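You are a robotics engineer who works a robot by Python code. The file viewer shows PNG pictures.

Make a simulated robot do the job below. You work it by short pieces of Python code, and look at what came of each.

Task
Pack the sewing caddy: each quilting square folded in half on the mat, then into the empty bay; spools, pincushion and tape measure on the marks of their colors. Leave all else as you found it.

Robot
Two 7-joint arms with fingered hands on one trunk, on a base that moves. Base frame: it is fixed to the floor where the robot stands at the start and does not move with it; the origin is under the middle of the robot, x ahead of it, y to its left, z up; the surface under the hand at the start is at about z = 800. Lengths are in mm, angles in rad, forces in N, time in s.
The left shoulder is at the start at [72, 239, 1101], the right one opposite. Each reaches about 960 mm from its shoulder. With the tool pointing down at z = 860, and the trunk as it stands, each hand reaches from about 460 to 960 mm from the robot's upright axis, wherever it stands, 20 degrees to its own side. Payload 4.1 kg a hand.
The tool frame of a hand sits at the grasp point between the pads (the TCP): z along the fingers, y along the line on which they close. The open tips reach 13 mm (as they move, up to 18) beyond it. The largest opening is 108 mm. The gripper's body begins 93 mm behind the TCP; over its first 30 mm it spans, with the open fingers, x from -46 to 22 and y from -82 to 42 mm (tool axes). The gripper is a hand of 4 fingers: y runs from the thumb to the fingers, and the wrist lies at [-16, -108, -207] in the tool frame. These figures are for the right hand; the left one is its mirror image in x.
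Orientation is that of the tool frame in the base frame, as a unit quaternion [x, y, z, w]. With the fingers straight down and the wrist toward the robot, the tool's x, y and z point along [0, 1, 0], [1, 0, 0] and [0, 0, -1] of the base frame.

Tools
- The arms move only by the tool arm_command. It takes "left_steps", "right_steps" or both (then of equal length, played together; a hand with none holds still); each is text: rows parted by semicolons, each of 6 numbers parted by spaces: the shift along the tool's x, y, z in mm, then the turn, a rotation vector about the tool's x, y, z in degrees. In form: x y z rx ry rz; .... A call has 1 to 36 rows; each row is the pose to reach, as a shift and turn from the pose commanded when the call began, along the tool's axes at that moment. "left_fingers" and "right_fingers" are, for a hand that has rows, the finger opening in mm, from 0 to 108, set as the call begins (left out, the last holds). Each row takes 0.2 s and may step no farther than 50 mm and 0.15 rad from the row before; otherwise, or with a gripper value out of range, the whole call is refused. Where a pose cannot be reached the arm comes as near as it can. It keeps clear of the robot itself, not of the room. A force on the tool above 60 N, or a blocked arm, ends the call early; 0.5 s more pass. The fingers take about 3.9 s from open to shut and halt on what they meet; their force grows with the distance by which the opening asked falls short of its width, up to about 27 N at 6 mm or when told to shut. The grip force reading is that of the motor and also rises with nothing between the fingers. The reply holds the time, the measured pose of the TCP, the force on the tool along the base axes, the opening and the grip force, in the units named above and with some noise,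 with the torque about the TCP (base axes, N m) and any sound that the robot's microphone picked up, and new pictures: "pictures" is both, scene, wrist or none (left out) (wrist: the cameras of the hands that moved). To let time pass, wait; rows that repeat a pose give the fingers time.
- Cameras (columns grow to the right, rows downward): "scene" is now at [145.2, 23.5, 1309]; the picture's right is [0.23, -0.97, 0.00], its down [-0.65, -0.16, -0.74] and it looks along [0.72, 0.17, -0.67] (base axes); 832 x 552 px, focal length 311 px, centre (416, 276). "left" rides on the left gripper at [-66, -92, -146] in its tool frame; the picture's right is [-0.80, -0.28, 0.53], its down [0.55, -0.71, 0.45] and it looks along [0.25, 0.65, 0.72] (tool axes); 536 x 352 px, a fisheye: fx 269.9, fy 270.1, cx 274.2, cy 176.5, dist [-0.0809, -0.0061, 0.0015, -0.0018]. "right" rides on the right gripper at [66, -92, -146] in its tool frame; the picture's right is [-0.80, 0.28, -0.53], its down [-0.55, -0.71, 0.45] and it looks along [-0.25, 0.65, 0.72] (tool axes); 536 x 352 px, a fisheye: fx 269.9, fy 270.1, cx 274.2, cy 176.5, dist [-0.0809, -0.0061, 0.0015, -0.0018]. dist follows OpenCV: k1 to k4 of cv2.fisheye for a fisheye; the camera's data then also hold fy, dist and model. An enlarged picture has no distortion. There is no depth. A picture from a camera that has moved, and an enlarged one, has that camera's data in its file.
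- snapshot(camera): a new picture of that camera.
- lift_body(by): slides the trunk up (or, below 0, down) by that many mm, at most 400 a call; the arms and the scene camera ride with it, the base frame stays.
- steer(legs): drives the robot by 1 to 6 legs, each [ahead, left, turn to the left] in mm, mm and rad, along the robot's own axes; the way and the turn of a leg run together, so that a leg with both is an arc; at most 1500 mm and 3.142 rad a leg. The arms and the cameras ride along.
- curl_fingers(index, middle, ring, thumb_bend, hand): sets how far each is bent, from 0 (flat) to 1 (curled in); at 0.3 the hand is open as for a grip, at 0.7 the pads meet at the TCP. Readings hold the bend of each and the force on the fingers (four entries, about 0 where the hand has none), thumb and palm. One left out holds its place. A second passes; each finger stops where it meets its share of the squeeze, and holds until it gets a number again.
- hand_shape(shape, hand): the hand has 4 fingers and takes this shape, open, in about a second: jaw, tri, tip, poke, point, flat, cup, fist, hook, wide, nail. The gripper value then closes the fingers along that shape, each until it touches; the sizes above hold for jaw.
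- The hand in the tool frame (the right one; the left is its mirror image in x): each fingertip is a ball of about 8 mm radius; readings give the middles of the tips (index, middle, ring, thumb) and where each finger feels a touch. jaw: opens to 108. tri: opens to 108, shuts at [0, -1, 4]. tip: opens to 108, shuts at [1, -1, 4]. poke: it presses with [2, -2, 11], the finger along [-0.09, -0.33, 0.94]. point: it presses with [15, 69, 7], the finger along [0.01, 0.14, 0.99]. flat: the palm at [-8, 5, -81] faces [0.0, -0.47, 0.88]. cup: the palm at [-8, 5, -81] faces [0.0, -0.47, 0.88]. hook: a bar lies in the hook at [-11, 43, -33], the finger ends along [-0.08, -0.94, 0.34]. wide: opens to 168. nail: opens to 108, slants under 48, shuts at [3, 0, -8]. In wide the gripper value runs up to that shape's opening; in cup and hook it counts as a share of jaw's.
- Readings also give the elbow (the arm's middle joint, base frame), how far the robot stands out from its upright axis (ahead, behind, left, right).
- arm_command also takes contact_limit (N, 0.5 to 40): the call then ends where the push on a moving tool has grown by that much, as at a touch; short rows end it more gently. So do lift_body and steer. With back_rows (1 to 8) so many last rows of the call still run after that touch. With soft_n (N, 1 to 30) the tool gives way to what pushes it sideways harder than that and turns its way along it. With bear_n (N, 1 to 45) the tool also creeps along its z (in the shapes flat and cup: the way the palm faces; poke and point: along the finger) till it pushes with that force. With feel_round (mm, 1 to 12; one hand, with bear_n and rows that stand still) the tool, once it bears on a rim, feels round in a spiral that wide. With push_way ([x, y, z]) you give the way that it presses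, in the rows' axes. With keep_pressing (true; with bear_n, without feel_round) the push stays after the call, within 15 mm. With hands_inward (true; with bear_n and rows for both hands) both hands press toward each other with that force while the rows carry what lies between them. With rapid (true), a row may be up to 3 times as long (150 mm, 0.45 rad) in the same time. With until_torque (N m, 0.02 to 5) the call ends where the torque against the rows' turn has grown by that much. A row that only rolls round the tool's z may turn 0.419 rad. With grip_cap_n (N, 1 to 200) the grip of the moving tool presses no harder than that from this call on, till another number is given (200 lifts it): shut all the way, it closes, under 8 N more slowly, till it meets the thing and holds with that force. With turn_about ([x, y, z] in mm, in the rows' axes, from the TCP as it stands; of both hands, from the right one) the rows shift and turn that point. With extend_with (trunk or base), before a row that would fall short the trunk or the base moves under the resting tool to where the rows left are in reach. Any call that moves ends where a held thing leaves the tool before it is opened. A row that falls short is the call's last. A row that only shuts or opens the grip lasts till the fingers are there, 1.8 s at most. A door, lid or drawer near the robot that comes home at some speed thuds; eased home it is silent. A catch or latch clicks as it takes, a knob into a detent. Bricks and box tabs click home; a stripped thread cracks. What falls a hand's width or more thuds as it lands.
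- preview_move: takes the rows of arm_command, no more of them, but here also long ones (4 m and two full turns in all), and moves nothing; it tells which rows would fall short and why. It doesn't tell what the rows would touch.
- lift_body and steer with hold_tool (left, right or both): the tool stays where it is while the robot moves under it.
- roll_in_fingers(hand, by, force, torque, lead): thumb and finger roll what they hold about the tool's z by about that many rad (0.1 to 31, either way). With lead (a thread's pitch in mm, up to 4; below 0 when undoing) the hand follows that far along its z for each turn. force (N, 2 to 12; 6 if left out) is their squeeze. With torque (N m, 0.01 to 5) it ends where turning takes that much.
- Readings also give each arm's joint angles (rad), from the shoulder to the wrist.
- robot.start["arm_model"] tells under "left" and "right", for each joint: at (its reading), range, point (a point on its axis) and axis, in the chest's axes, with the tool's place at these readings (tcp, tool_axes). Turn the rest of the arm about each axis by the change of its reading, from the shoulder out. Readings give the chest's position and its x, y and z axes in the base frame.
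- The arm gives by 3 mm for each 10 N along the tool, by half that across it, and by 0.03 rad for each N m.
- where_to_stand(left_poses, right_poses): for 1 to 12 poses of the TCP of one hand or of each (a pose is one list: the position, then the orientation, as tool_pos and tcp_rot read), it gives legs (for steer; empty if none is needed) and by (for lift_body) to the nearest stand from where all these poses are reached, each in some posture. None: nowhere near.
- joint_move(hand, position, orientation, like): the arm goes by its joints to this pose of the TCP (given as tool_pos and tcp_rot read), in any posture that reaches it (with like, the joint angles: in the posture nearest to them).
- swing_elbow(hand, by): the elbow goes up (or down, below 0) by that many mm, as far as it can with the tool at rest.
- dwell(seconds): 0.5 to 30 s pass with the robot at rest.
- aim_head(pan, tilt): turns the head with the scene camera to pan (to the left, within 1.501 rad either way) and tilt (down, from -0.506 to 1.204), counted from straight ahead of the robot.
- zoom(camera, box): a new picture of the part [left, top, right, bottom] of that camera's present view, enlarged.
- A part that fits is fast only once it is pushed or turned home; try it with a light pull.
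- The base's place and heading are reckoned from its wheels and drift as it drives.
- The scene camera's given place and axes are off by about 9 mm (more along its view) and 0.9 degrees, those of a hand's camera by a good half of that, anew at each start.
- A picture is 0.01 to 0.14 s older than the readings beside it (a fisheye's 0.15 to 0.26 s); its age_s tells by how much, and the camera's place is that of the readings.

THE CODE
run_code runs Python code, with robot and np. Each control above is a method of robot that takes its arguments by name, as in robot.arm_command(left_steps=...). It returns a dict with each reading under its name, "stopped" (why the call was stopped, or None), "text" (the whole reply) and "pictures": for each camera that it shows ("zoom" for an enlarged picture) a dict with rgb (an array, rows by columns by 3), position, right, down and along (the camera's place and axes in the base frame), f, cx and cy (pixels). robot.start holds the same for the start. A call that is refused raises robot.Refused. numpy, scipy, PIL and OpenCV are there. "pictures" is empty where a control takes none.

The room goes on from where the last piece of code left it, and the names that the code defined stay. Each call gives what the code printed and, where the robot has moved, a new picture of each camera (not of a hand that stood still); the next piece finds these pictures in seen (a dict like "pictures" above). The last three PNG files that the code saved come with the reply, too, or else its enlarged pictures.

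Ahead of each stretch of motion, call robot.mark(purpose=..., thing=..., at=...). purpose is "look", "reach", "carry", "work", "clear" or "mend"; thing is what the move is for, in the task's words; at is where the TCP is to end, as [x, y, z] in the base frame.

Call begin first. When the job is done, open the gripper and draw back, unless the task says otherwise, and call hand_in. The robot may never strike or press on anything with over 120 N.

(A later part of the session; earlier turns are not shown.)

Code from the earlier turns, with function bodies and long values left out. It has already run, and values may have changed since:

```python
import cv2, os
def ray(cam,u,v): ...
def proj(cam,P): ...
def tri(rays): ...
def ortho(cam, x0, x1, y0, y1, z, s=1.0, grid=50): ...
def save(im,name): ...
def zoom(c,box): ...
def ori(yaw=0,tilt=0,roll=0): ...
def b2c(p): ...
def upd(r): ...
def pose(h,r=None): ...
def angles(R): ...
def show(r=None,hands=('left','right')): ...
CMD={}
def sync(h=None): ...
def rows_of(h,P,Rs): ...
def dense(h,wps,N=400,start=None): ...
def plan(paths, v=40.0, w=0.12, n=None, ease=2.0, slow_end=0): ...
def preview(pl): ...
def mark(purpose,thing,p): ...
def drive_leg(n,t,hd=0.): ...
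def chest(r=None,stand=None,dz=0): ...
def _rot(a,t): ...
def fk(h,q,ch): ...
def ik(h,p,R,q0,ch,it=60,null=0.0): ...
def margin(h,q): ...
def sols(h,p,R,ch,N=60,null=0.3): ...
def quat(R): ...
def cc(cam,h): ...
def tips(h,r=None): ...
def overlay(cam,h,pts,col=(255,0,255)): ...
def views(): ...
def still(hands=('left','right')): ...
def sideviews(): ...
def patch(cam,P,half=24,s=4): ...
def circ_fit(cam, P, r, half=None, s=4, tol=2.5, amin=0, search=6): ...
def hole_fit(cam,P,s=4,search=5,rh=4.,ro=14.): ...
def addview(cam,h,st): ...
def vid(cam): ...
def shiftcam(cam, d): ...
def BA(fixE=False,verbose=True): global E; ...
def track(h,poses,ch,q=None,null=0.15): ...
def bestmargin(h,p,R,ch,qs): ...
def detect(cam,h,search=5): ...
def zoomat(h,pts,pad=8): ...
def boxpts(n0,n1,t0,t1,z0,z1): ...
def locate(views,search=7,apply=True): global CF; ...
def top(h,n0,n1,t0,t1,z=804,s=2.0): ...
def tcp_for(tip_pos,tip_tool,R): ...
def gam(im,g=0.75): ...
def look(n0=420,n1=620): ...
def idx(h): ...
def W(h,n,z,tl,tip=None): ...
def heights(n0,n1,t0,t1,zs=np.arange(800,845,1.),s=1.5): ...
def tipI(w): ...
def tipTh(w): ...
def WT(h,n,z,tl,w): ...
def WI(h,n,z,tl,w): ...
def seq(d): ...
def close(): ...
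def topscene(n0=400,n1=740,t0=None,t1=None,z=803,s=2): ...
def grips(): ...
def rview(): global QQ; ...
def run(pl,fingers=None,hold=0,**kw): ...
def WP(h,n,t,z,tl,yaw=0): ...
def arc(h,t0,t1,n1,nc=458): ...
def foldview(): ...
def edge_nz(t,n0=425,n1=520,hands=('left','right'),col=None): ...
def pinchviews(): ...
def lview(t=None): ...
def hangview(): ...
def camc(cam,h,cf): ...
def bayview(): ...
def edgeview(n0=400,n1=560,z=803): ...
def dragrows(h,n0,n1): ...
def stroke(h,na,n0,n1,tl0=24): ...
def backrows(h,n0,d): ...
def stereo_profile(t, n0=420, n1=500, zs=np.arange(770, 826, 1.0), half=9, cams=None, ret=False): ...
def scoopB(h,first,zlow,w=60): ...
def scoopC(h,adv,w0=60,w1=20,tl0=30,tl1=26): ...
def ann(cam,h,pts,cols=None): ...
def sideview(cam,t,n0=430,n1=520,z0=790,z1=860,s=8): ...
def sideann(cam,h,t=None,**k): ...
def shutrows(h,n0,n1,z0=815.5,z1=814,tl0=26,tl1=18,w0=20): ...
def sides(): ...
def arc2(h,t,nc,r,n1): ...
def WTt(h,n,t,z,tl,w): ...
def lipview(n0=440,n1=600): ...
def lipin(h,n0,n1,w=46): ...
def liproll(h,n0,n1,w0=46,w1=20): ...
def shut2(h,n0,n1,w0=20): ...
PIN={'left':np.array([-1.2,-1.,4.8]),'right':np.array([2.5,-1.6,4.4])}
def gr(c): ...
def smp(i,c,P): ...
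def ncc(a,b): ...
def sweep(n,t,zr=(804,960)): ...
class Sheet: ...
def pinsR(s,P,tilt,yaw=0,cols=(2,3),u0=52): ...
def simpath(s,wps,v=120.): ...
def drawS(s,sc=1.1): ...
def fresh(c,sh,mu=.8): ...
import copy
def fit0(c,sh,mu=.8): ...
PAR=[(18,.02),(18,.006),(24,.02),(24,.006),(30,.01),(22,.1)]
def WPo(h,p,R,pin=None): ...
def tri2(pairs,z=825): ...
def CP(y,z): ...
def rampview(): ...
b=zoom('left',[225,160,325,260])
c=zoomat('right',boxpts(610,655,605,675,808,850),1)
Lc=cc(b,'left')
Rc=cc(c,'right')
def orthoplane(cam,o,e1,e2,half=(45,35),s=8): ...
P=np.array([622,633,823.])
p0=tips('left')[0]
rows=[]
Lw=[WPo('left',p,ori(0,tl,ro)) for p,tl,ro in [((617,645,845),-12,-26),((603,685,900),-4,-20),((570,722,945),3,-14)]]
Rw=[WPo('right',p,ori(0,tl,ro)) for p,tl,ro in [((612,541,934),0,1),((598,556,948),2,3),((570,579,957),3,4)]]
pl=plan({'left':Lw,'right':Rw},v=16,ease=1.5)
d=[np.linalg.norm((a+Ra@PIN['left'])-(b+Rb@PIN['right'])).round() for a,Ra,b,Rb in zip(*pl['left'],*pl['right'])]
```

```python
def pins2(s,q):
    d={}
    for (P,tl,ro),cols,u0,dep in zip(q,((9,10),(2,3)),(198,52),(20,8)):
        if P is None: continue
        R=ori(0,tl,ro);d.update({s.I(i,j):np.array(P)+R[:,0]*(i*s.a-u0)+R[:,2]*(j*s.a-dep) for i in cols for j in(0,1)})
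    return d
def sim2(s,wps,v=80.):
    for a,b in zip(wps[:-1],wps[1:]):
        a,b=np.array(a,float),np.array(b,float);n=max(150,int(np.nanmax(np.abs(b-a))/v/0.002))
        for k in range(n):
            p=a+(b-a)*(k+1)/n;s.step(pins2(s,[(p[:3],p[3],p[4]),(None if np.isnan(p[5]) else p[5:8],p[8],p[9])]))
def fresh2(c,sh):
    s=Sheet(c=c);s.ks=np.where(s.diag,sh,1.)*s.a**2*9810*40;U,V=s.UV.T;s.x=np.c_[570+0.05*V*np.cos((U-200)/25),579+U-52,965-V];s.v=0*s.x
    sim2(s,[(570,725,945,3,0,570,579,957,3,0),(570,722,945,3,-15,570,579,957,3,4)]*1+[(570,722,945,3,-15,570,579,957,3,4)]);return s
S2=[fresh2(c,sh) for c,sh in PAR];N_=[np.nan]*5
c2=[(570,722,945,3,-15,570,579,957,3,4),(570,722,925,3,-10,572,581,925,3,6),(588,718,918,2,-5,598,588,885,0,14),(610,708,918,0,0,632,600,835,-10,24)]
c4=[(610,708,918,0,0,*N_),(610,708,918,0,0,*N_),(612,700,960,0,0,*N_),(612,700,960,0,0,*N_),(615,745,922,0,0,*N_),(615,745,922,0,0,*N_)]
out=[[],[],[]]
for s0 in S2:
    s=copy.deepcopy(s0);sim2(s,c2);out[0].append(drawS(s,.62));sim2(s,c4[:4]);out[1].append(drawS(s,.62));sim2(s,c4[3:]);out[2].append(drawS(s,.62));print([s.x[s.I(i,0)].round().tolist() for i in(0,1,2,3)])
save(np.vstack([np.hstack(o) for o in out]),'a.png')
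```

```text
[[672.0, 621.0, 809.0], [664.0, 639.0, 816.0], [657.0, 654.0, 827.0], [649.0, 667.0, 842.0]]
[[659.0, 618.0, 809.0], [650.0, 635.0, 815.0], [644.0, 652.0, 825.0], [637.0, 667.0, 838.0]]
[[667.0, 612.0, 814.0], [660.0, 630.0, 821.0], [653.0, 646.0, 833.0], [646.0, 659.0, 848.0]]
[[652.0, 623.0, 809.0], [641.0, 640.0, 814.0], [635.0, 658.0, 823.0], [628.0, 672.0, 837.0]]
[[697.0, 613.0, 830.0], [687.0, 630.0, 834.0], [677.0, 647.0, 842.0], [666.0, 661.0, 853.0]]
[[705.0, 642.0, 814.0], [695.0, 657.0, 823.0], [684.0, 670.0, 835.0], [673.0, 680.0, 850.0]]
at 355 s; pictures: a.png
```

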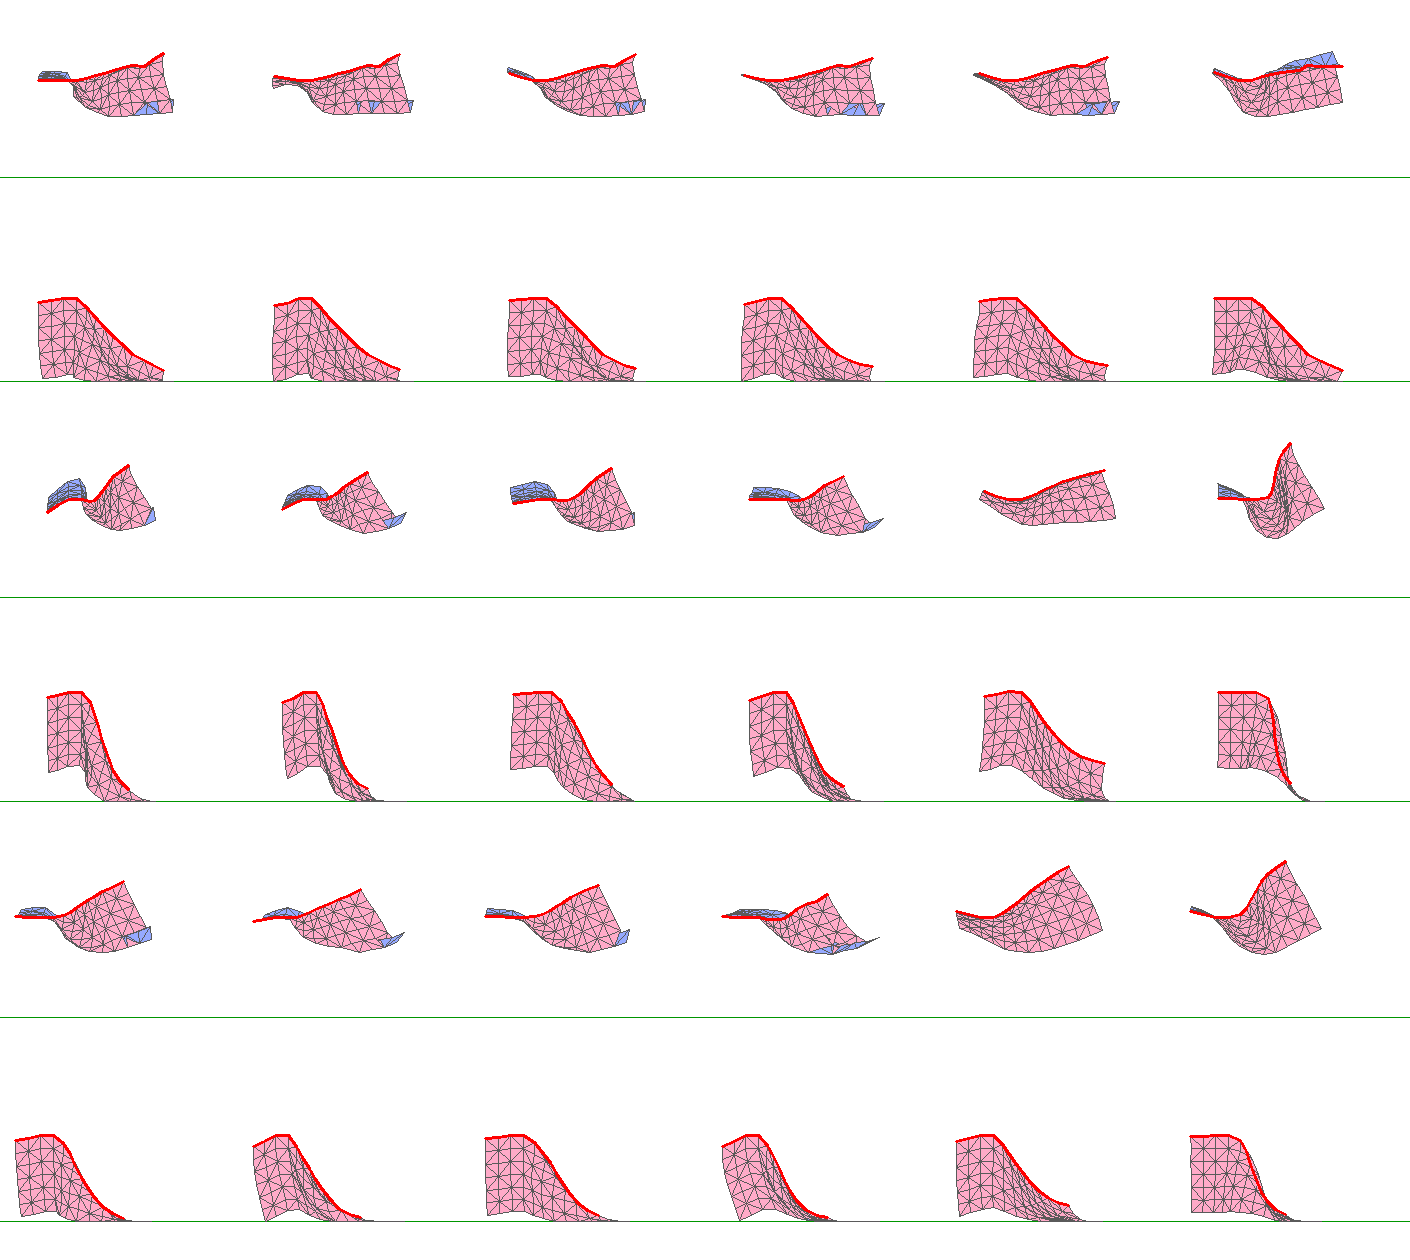

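```python
Lw=[WPo('left',p,ori(0,tl,ro)) for p,tl,ro in [((552,720,946),2,-10),((556,712,955),0,-6),((565,703,962),0,-3)]]
Rw=[WPo('right',p,ori(0,tl,ro)) for p,tl,ro in [((537,581,930),1,8),((556,592,892),-5,18),((592,608,858),-12,28)]]
pl=plan({'left':Lw,'right':Rw},v=16,ease=1.5)
d=[np.linalg.norm((a+Ra@PIN['left'])-(b+Rb@PIN['right'])).round() for a,Ra,b,Rb in zip(*pl['left'],*pl['right'])];print(d,preview(pl)[:40])
mark('mend','pink quilting square',pl['right'][0][-1])
r=run(pl);show()
save(gam(zoomat('scene',boxpts(520,620,530,780,800,985),1)['rgb']),'c.png')
```

```text
[np.float64(143.0), np.float64(143.0), np.float64(142.0), np.float64(140.0), np.float64(137.0), np.float64(136.0), np.float64(136.0), np.float64(137.0), np.float64(139.0), np.float64(142.0), np.float64(143.0)] every row is in reach
left fingertips at
t 357.7 stopped None base [-200.2  648.3] 0.001 chest z 940.1
left [566.5 704.5 965.8] [ 0.1  0.  -2.9] F [-1.8 -1.6 -1.1] w 0.0 g 9.7 ff [0.2, 0.1, 0.0, 0.1, 0.1, 0.0] elbow [ 235.9  974.3 1107. ]
    tips [[-2.6, 4.8, 4.8], [8.7, -1.9, -64.4], [27.3, -4.5, -70.8], [-1.3, -9.1, 3.8]] q [1.845, 0.731, -1.299, 1.056, -1.702, 1.316, -2.372]
right [593.1 603.5 860.1] [ -0.1 -12.1  27.7] F [-0.4  0.1  0.6] w 0.0 g 10.1 ff [0.1, 0.1, 0.0, 0.0, 0.0, 0.0] elbow [257.7 297.7 994. ]
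    tips [[2.4, 5.9, 4.9], [-9.5, -2.4, -64.0], [-26.1, -3.4, -71.6], [1.3, -9.4, 3.9]] q [1.525, 0.695, -1.101, 0.925, -1.518, 1.143, -2.407]
at 358 s; pictures: scene, right, left, c.png
```

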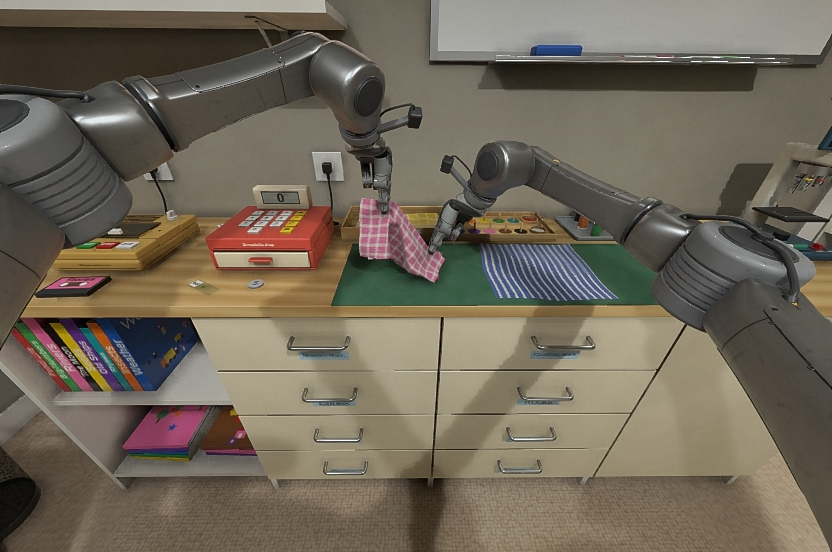

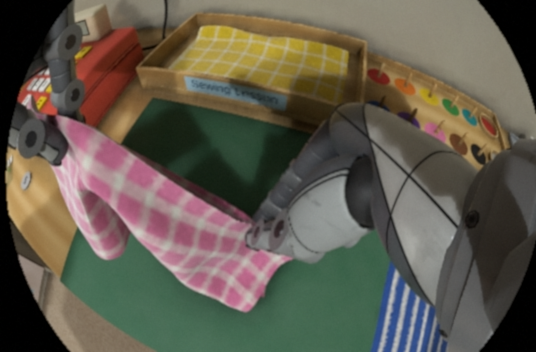

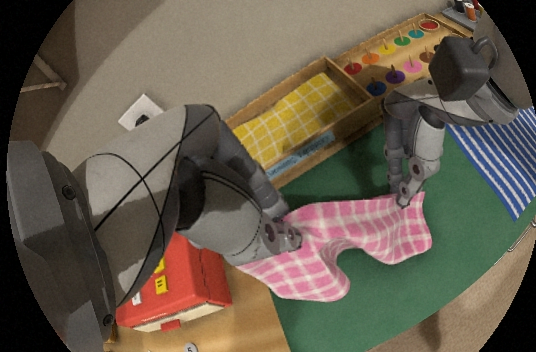

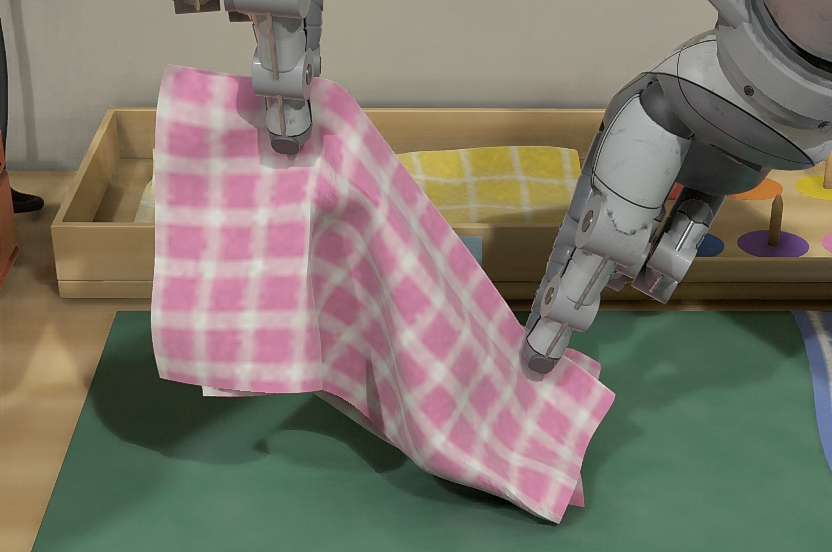

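```python
p0,R=CMD['right']
rows=[(p0+R@np.array([0,y,z]),R) for y,z in[(1,0),(4,0),(7,-1),(10,-3),(12,-7),(13,-12),(13,-17),(13,-20),(13,-20)]]
pl=seq({'right':rows});print(preview(pl)[:30])
mark('mend','pink quilting square',pl['right'][0][-1])
r=run(pl,fingers=44);show()
S=cc(zoomat('scene',boxpts(520,640,550,720,800,930),1),'scene');save(gam(S['rgb']),'c.png')
Lc=cc(zoomat('left',boxpts(520,640,560,670,800,880),2),'left');Rc=cc(zoom('right',[100,120,340,350]),'right');save(np.hstack([gam(Lc['rgb']),gam(Rc['rgb'])]),'b.png')
```

```text
every row is in reach
right fi
t 363.1 stopped None base [-200.2  648.3] 0.001 chest z 940.1
left [566.7 704.4 965.8] [ 0.1  0.2 -2.9] F [-1.7 -1.4 -0.6] w 0.0 g 9.9 ff [0.0, 0.0, 0.0, 0.1, 0.1, 0.1] elbow [ 235.9  974.3 1107. ]
    tips [[-2.6, 4.8, 4.8], [8.7, -1.9, -64.4], [27.3, -4.5, -70.8], [-1.3, -9.1, 3.8]] q [1.845, 0.731, -1.299, 1.058, -1.702, 1.316, -2.372]
right [610.2 593.9 875. ] [ -0.  -12.1  28.2] F [ 0.1 -0.3 -2.8] w 44.3 g 0.1 ff [0.1, 0.1, 0.0, 0.1, 0.0, 0.0] elbow [ 260.6  310.6 1000. ]
    tips [[0.3, 29.4, 4.0], [-9.1, -3.4, -51.1], [-26.1, -8.0, -60.2], [-1.6, -29.9, 2.1]] q [1.548, 0.667, -1.086, 0.812, -1.489, 1.168, -2.489]
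at 364 s; pictures: scene, right, c.png, b.png
```

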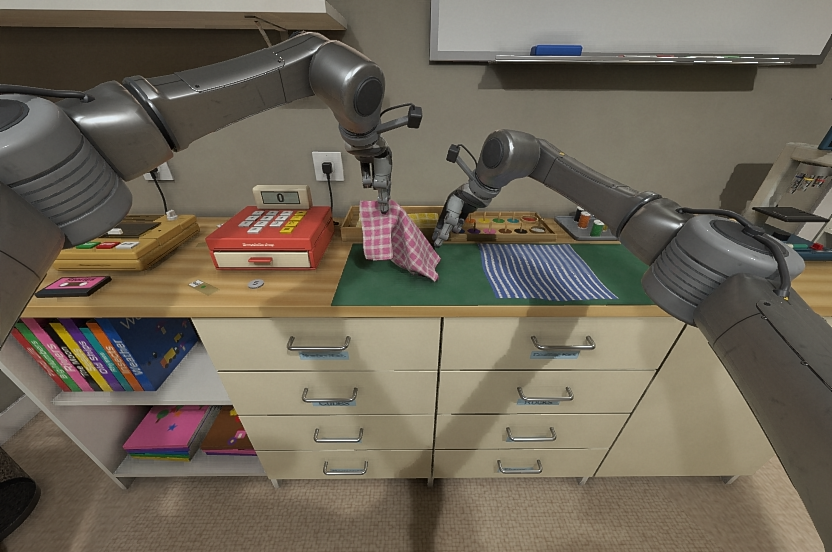

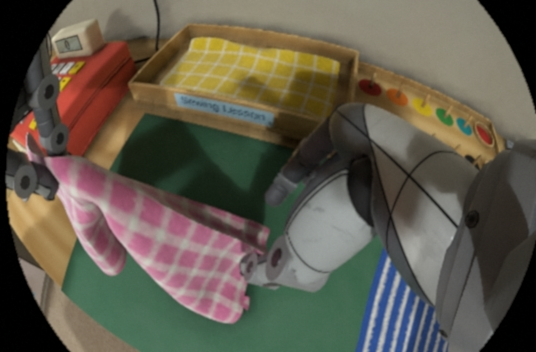

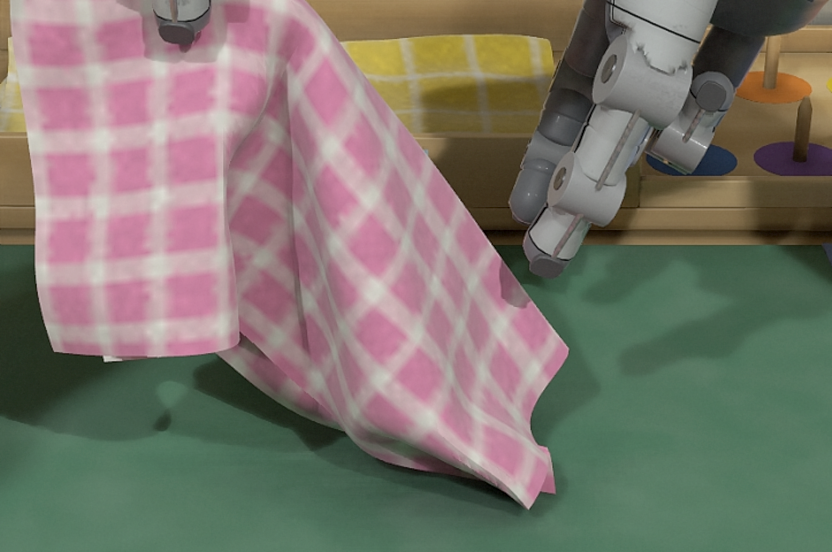

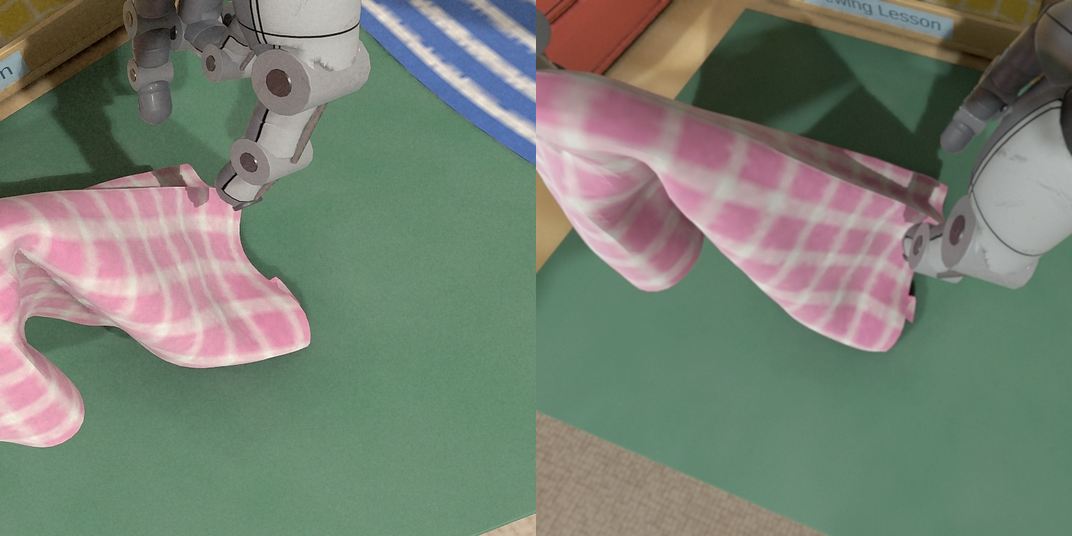

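```python
bx=boxpts(565,625,570,640,805,870)
S=cc(zoomat('scene',bx,1),'scene');Lc=cc(zoomat('left',bx,1),'left');Rc=cc(zoomat('right',bx,1),'right')
save(np.hstack([gam(ortho(x,550,650,555,655,835,6.5,grid=10),.75) for x in(Lc,Rc)]),'a.png');save(gam(S['rgb']),'b.png');print(Lc['position'],Rc['position'])
```

```text
[ 472.2  650.5 1121.9] [ 550.3  577.  1053. ]
at 364 s; pictures: a.png, b.png
```

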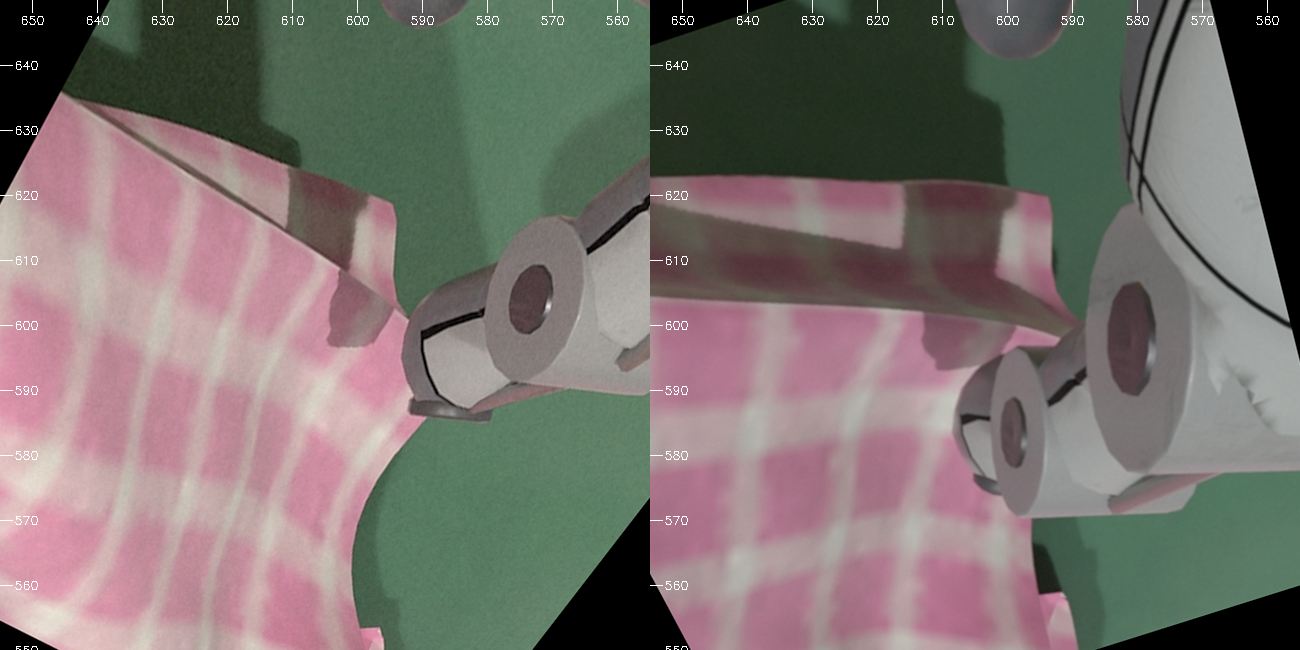

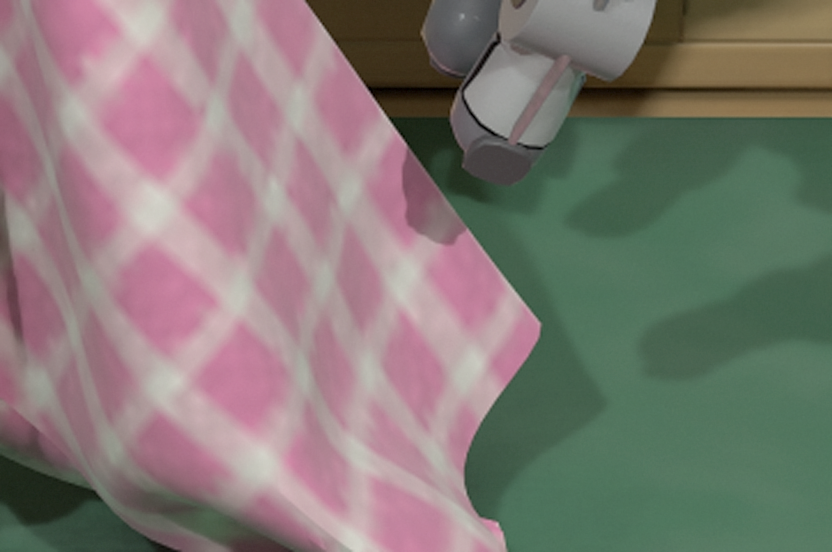

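```python
def ro(c,n,t,z): d=np.array([n,t,z])-c['position'];return (c['position'],d/np.linalg.norm(d))
for nm,rs in {'end':[ro(Rc,598.5,588,835),ray(S,541,323)],'28':[ro(Lc,610,604,835),ro(Rc,600,601.5,835),ray(S,457,213)],'48':[ro(Lc,616,614,835),ro(Rc,602,617.5,835),ray(S,392,125)],'68':[ro(Lc,623,625,835),ro(Rc,603,636,835),ray(S,330,35)],
 'r2end':[ro(Lc,619,594.5,835),ro(Rc,620,593.5,835)],'r2_28':[ro(Lc,624,610,835),ro(Rc,622,616,835)],'r2_48':[ro(Lc,627.5,620,835),ro(Rc,622.5,631,835)],'28_20':[ro(Lc,590,605,835),ray(S,405,272)]}.items():
    X,e=tri(rs);print(nm,X.round(1),np.round(e,1))
```

```text
end [599.6 585.9 828.3] [2.5 2.5]
28 [600.2 601.5 848.2] [5.7 3.4 3.3]
48 [597.6 613.2 865.4] [5.6 3.  3.6]
68 [594.3 624.3 883.1] [6.  3.  4.1]
r2end [621.2 593.7 830.9] [0.1 0.1]
r2_28 [615.9 612.7 851.6] [0.7 0.7]
r2_48 [612.2 623.4 864.4] [0.6 0.6]
28_20 [586.  606.9 844.7] [0.4 0.4]
at 364 s; pictures: none, as the robot has not moved
```

```python
RR=ori(0,-18,45);C=np.array([595,599,850.])
def CPi(y,z,w,R=None): R=RR if R is None else R;return (C+RR@np.array([0,y,z])-R@tipI(w),R)
pl=plan({'right':[CPi(14,-24,26,ori(0,-17,42)),CPi(12,-10,26),CPi(12,19,26)]},v=9,w=0.09,slow_end=1)
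print(pl['right'][0][-1],len(pl['right'][0]),preview(pl)[:300]);print(track('right',[(pl['right'][0][-1],RR)],chest()))
mark('mend','pink quilting square',pl['right'][0][-1])
r=run(pl,fingers=26);show();print(tips('right'))
def rampviewR():
    a=zoomat('scene',boxpts(570,630,570,650,805,885),1);save(gam(a['rgb']),'c.png')
    b=zoom('right',[180,150,330,320]);c=zoomat('left',boxpts(570,630,575,640,810,865),2);save(np.hstack([gam(c['rgb']),gam(b['rgb'])]),'b.png')
rampviewR()
```

```text
[583.2 609.4 842.9] 11 every row is in reach
right fingertips at the last pose, as now bent (base frame): [[346.0, 791.0, 831.0], [342.0, 742.0, 872.0], [344.0, 722.0, 868.0], [294.0, 769.0, 849.0]]
[([1.38, 0.72, -1.03, 0.97, -1.35, 1.02, -2.34], np.float64(0.0), [251.0, 270.0, 945.0], np.float64(0.66))]
t 366.5 stopped None base [-200.2  648.3] 0.001 chest z 940.1
left [566.6 704.3 965.9] [ 0.1  0.2 -2.9] F [-2.2 -1.5 -1.1] w 0.0 g 10.6 ff [0.1, 0.0, 0.1, 0.1, 0.1, 0.0] elbow [ 235.9  974.3 1107. ]
    tips [[-2.6, 4.8, 4.8], [8.7, -1.9, -64.4], [27.3, -4.5, -70.8], [-1.3, -9.1, 3.8]] q [1.845, 0.731, -1.299, 1.058, -1.702, 1.316, -2.372]
right [582.1 609.2 843.1] [ -0.1 -17.9  44.9] F [ 1.5  1.  -2.6] w 25.8 g 0.0 ff [0.1, 0.1, 0.0, 0.1, 0.0, 0.0] elbow [247.  267.6 942. ]
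    tips [[0.3, 19.8, 4.2], [-9.1, -3.4, -51.1], [-26.4, -6.6, -60.0], [-1.3, -21.0, 3.8]] q [1.361, 0.731, -0.991, 1.002, -1.391, 1.035, -2.32]
[[600.1 612.3 834.4]
 [588.  566.6 872.4]
 [583.1 548.1 867.8]
 [561.  611.  846.1]]
at 367 s; pictures: scene, right, c.png, b.png
```

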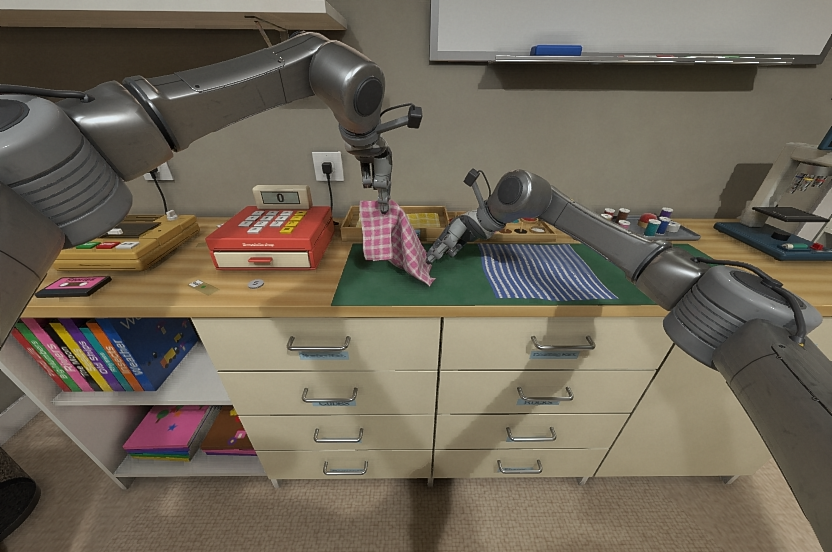

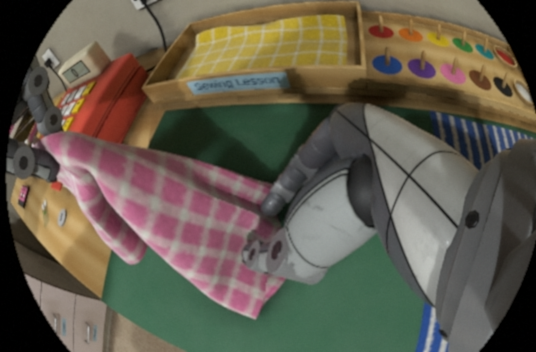

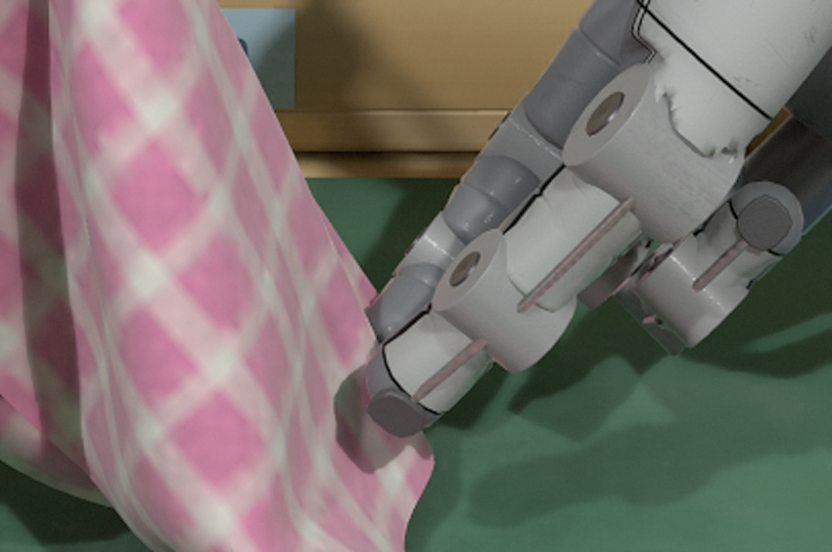

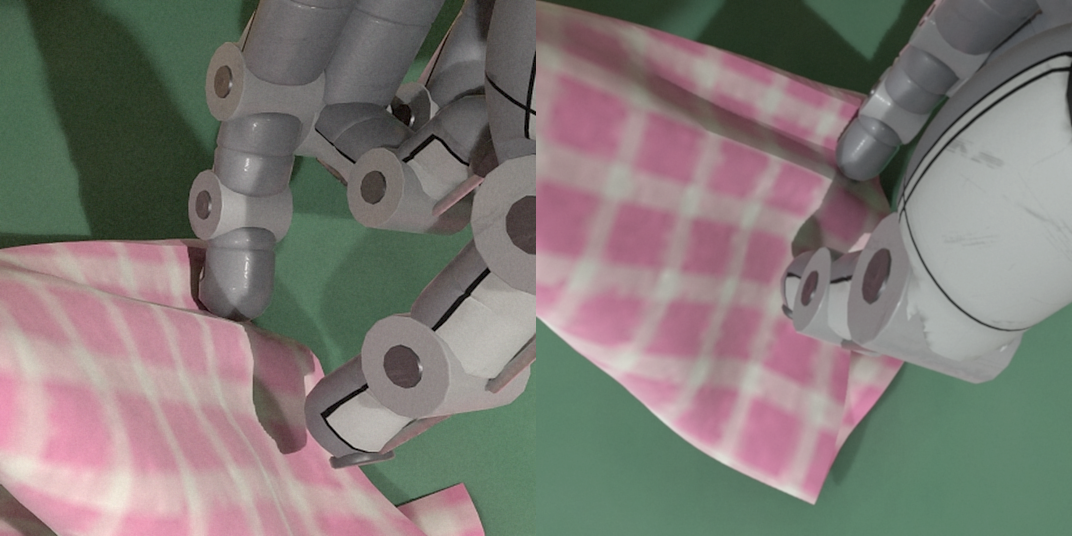

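```python
p0,R=CMD['right']
pl=plan({'left':[WPo('left',(566,700,988),ori(0,0,-3)),WPo('left',(567,696,1018),ori(0,0,-3))],'right':[(p0+R@np.array([0,2,-18]),R),(p0+R@np.array([0,6,-36]),R)]},v=13,ease=1.5)
mark('mend','pink quilting square',pl['left'][0][-1])
r=run(pl,fingers={'right':46},hold=2);show()
def rampviewR2():
    global S,Lc,Rc
    S=cc(zoomat('scene',boxpts(520,640,570,740,800,960),1),'scene');save(gam(S['rgb']),'c.png')
    Lc=cc(zoomat('left',boxpts(520,650,570,700,800,900),2),'left');Rc=cc(zoom('right',[60,100,320,350]),'right');save(np.hstack([gam(Lc['rgb']),gam(Rc['rgb'])]),'b.png')
rampviewR2()
```

```text
t 369.5 stopped None base [-200.2  648.3] 0.001 chest z 940.1
left [ 568.5  697.4 1022.6] [ 0.1  0.2 -2.9] F [-2.1 -0.2 -0.4] w 0.0 g 10.5 ff [0.0, 0.0, 0.0, 0.0, 0.1, 0.1] elbow [ 230.5  949.5 1132. ]
    tips [[-2.6, 4.8, 4.8], [8.7, -1.9, -64.4], [27.3, -4.5, -70.8], [-1.3, -9.1, 3.8]] q [1.923, 0.686, -1.276, 0.915, -1.665, 1.382, -2.461]
right [595.9 583.2 864.8] [ -0.1 -17.9  44.9] F [-0.4  0.3 -3.5] w 45.6 g 0.0 ff [0.0, 0.0, 0.0, 0.0, 0.0, 0.1] elbow [247.9 267.2 953. ]
    tips [[0.5, 31.6, 3.8], [-9.1, -3.4, -51.1], [-26.4, -6.6, -60.0], [-3.1, -30.7, 3.6]] q [1.388, 0.738, -0.969, 0.916, -1.351, 1.091, -2.4]
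at 370 s; pictures: scene, right, left, c.png, b.png
```

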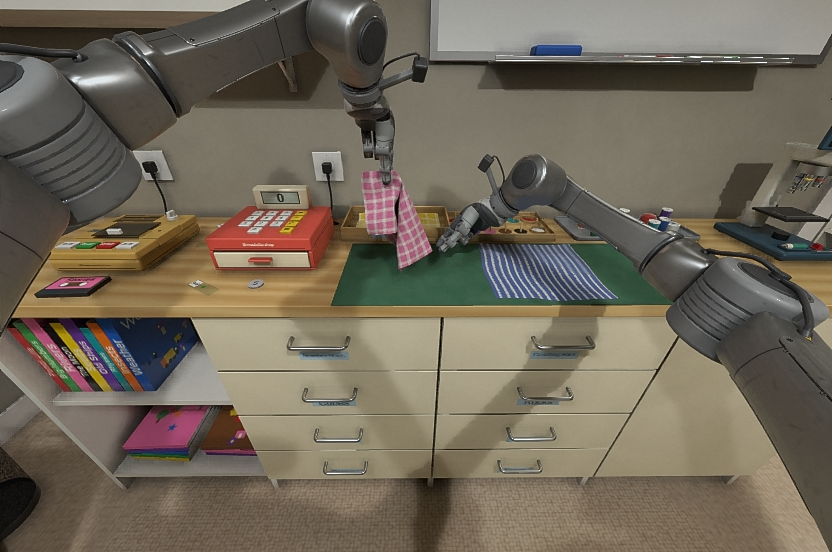

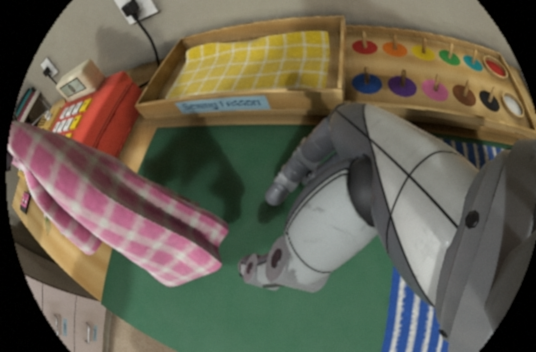

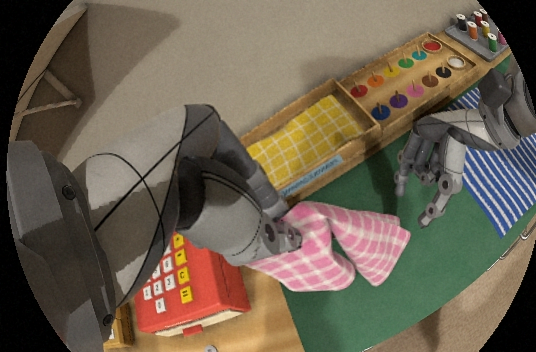

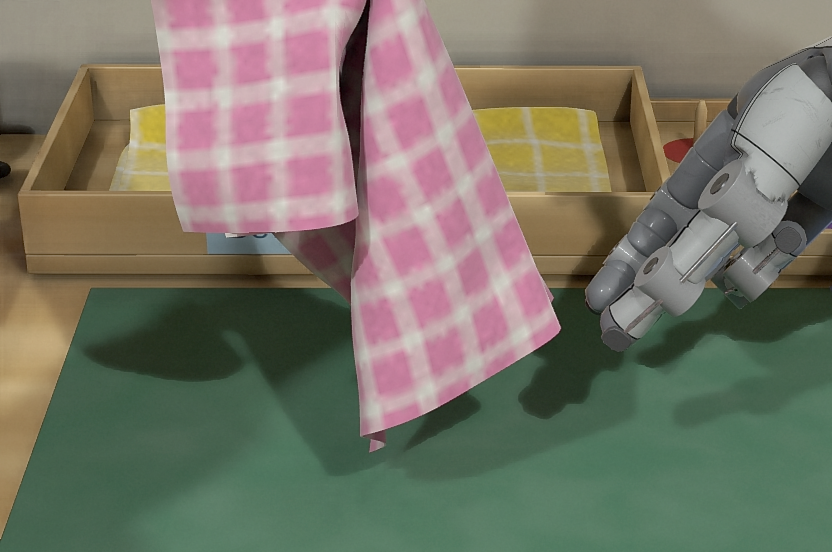

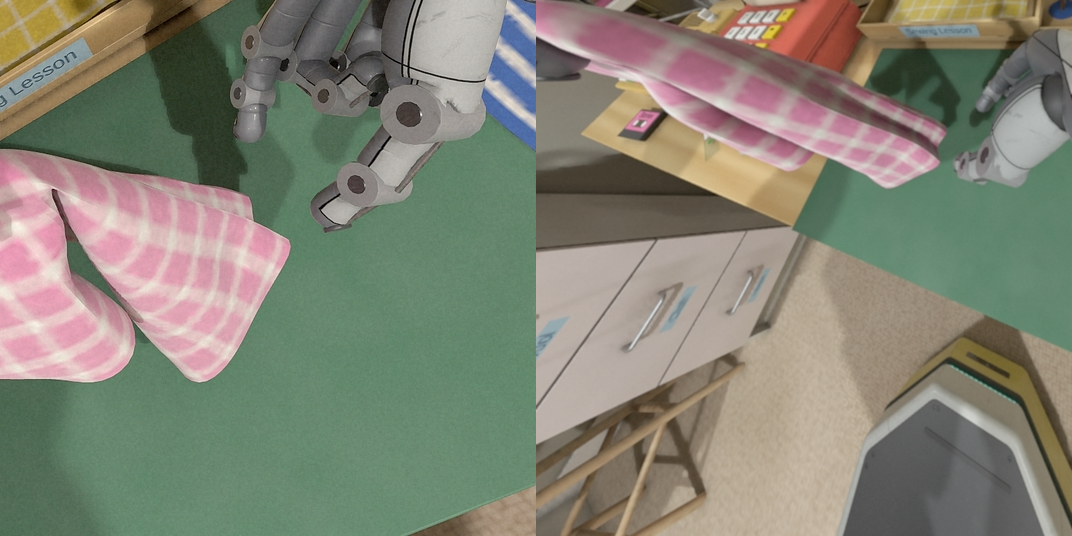

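```python
bx=boxpts(555,625,595,660,830,905)
S=cc(zoomat('scene',bx,1),'scene');Lc=cc(zoomat('left',bx,1),'left');Rc=cc(zoomat('right',bx,1),'right')
save(np.hstack([gam(ortho(x,540,640,580,680,865,6.5,grid=10),.75) for x in(Lc,Rc)]),'a.png');save(gam(S['rgb']),'b.png');print(Lc['position'],Rc['position'])
```

```text
[ 473.5  643.8 1178.5] [ 551.1  520.8 1037. ]
at 370 s; pictures: a.png, b.png
```

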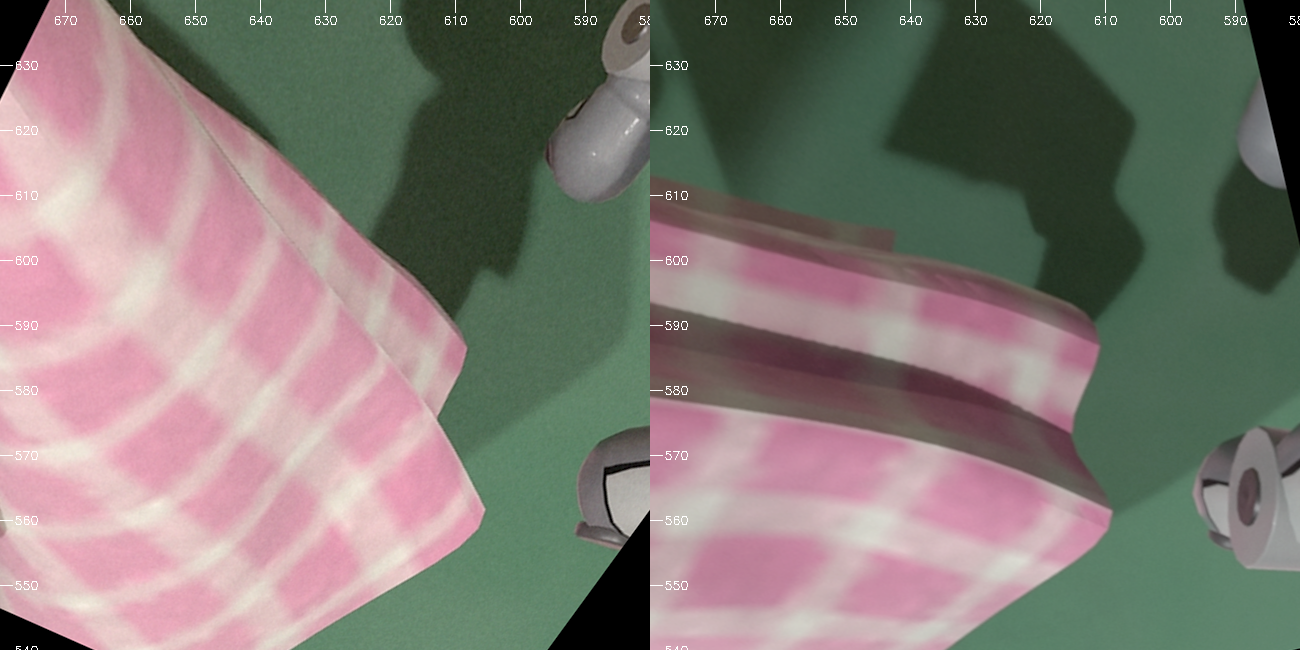

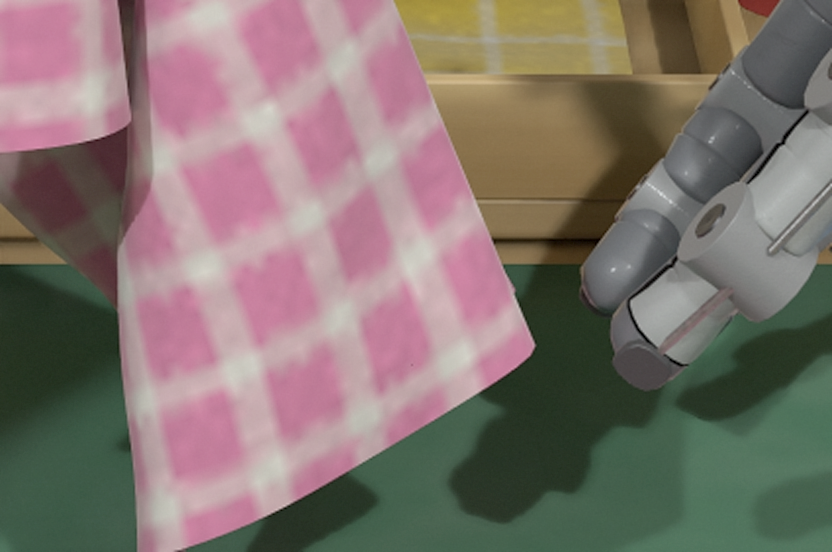

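```python
Z=865
for nm,rs in {'end':[ro(Lc,561.5,605.5,Z),ro(Rc,561,609,Z),ray(S,535,347)],'28':[ro(Lc,576,613.5,Z),ro(Rc,571,636,Z),ray(S,484,222)],'48':[ro(Lc,585,621,Z),ro(Rc,577,664,Z),ray(S,447,133)],
 'r2end':[ro(Lc,586,608,Z),ro(Rc,587,611,Z)],'r2_8':[ro(Lc,591,612,Z),ro(Rc,592,620,Z)],'r2_28':[ro(Lc,600,620,Z),ro(Rc,598,641,Z)],'28_20':[ro(Lc,563,627,Z),ro(Rc,558,645,Z),ray(S,415,256)],'28_40':[ro(Lc,549,642,Z),ro(Rc,542,655,Z),ray(S,343,312)],'v28':[ro(Lc,592,622,Z),ro(Rc,588,643,Z)]}.items():
    X,e=tri(rs);print(nm,X.round(1),np.round(e,1))
```

```text
end [560.5 606.2 868.7] [0.3 0.8 0.6]
28 [567.4 616.5 891.1] [0.4 1.8 1.5]
48 [569.4 624.3 908.5] [0.2 2.8 2.7]
r2end [585.4 608.6 869. ] [0.8 0.8]
r2_8 [588.2 613.3 875.8] [1.2 1.2]
r2_28 [590.  622.1 891.6] [0.7 0.7]
28_20 [556.8 628.2 888.1] [0.3 0.3 0.1]
28_40 [543.8 641.3 883.4] [1.1 0.9 0.4]
v28 [582.1 623.9 891.8] [0.2 0.2]
at 370 s; pictures: none, as the robot has not moved
```

```python
RR=ori(-14,-5,52);C=np.array([567.5,617,892.]);print(RR[:,1],RR[:,2])
def CPt(y,z): return (C+RR@np.array([0,y,z-3.6]),RR)
pl=plan({'right':[CPt(0,-24),CPt(0,-10),CPt(0,6)]},v=10,w=0.09,slow_end=1)
print(len(pl['right'][0]),preview(pl)[:300]);print(track('right',[CPt(0,17)],chest()))
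mark('mend','pink quilting square',pl['right'][0][-1])
r=run(pl,fingers=25);show();print(tips('right'))
def tentview():
    P=tips('right')[[0,3]].mean(0);bx=boxpts(P[0]-30,P[0]+35,P[1]-20,P[1]+35,P[2]-25,P[2]+25)
    save(gam(zoomat('scene',bx,1)['rgb']),'c.png')
    b=zoom('right',[180,150,330,320]);c=zoomat('left',bx,2);save(np.hstack([gam(c['rgb']),gam(b['rgb'])]),'b.png')
tentview()
```

```text
[ 1.  -0.2 -0.1] [ 0.1  0.8 -0.6]
12 every row is in reach
right fingertips at the last pose, as now bent (base frame): [[334.0, 789.0, 885.0], [308.0, 737.0, 915.0], [307.0, 718.0, 907.0], [273.0, 779.0, 889.0]]
[([1.53, 0.91, -1.29, 1.4, -1.73, 0.64, -1.59], np.float64(0.0), [225.0, 224.0, 1011.0], np.float64(1.11))]
t 373.1 stopped None base [-200.2  648.3] 0.001 chest z 940.5
left [ 568.3  698.1 1022.6] [ 0.1  0.2 -2.9] F [-2.6  0.3 -0.8] w 0.0 g 10.3 ff [0.1, 0.0, 0.0, 0.0, 0.0, 0.0] elbow [ 230.9  950.5 1132. ]
    tips [[-2.6, 4.8, 4.8], [8.7, -1.9, -64.4], [27.3, -4.5, -70.8], [-1.3, -9.1, 3.8]] q [1.922, 0.688, -1.276, 0.916, -1.665, 1.381, -2.461]
right [566.4 618.1 890.5] [-13.7  -5.1  52.2] F [ 1.2 -0.3 -2.1] w 23.2 g 0.1 ff [0.0, 0.0, 0.1, 0.0, 0.0, 0.1] elbow [220.8 214.5 978. ]
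    tips [[0.5, 19.3, 3.8], [-9.1, -3.4, -51.1], [-27.0, -8.5, -59.8], [-1.5, -20.9, 2.8]] q [1.403, 0.908, -1.066, 1.426, -1.801, 0.761, -1.649]
[[585.7 616.8 886.9]
 [554.3 573.8 914.9]
 [544.4 557.8 906.5]
 [546.2 624.4 889.5]]
at 373 s; pictures: scene, right, c.png, b.png
```

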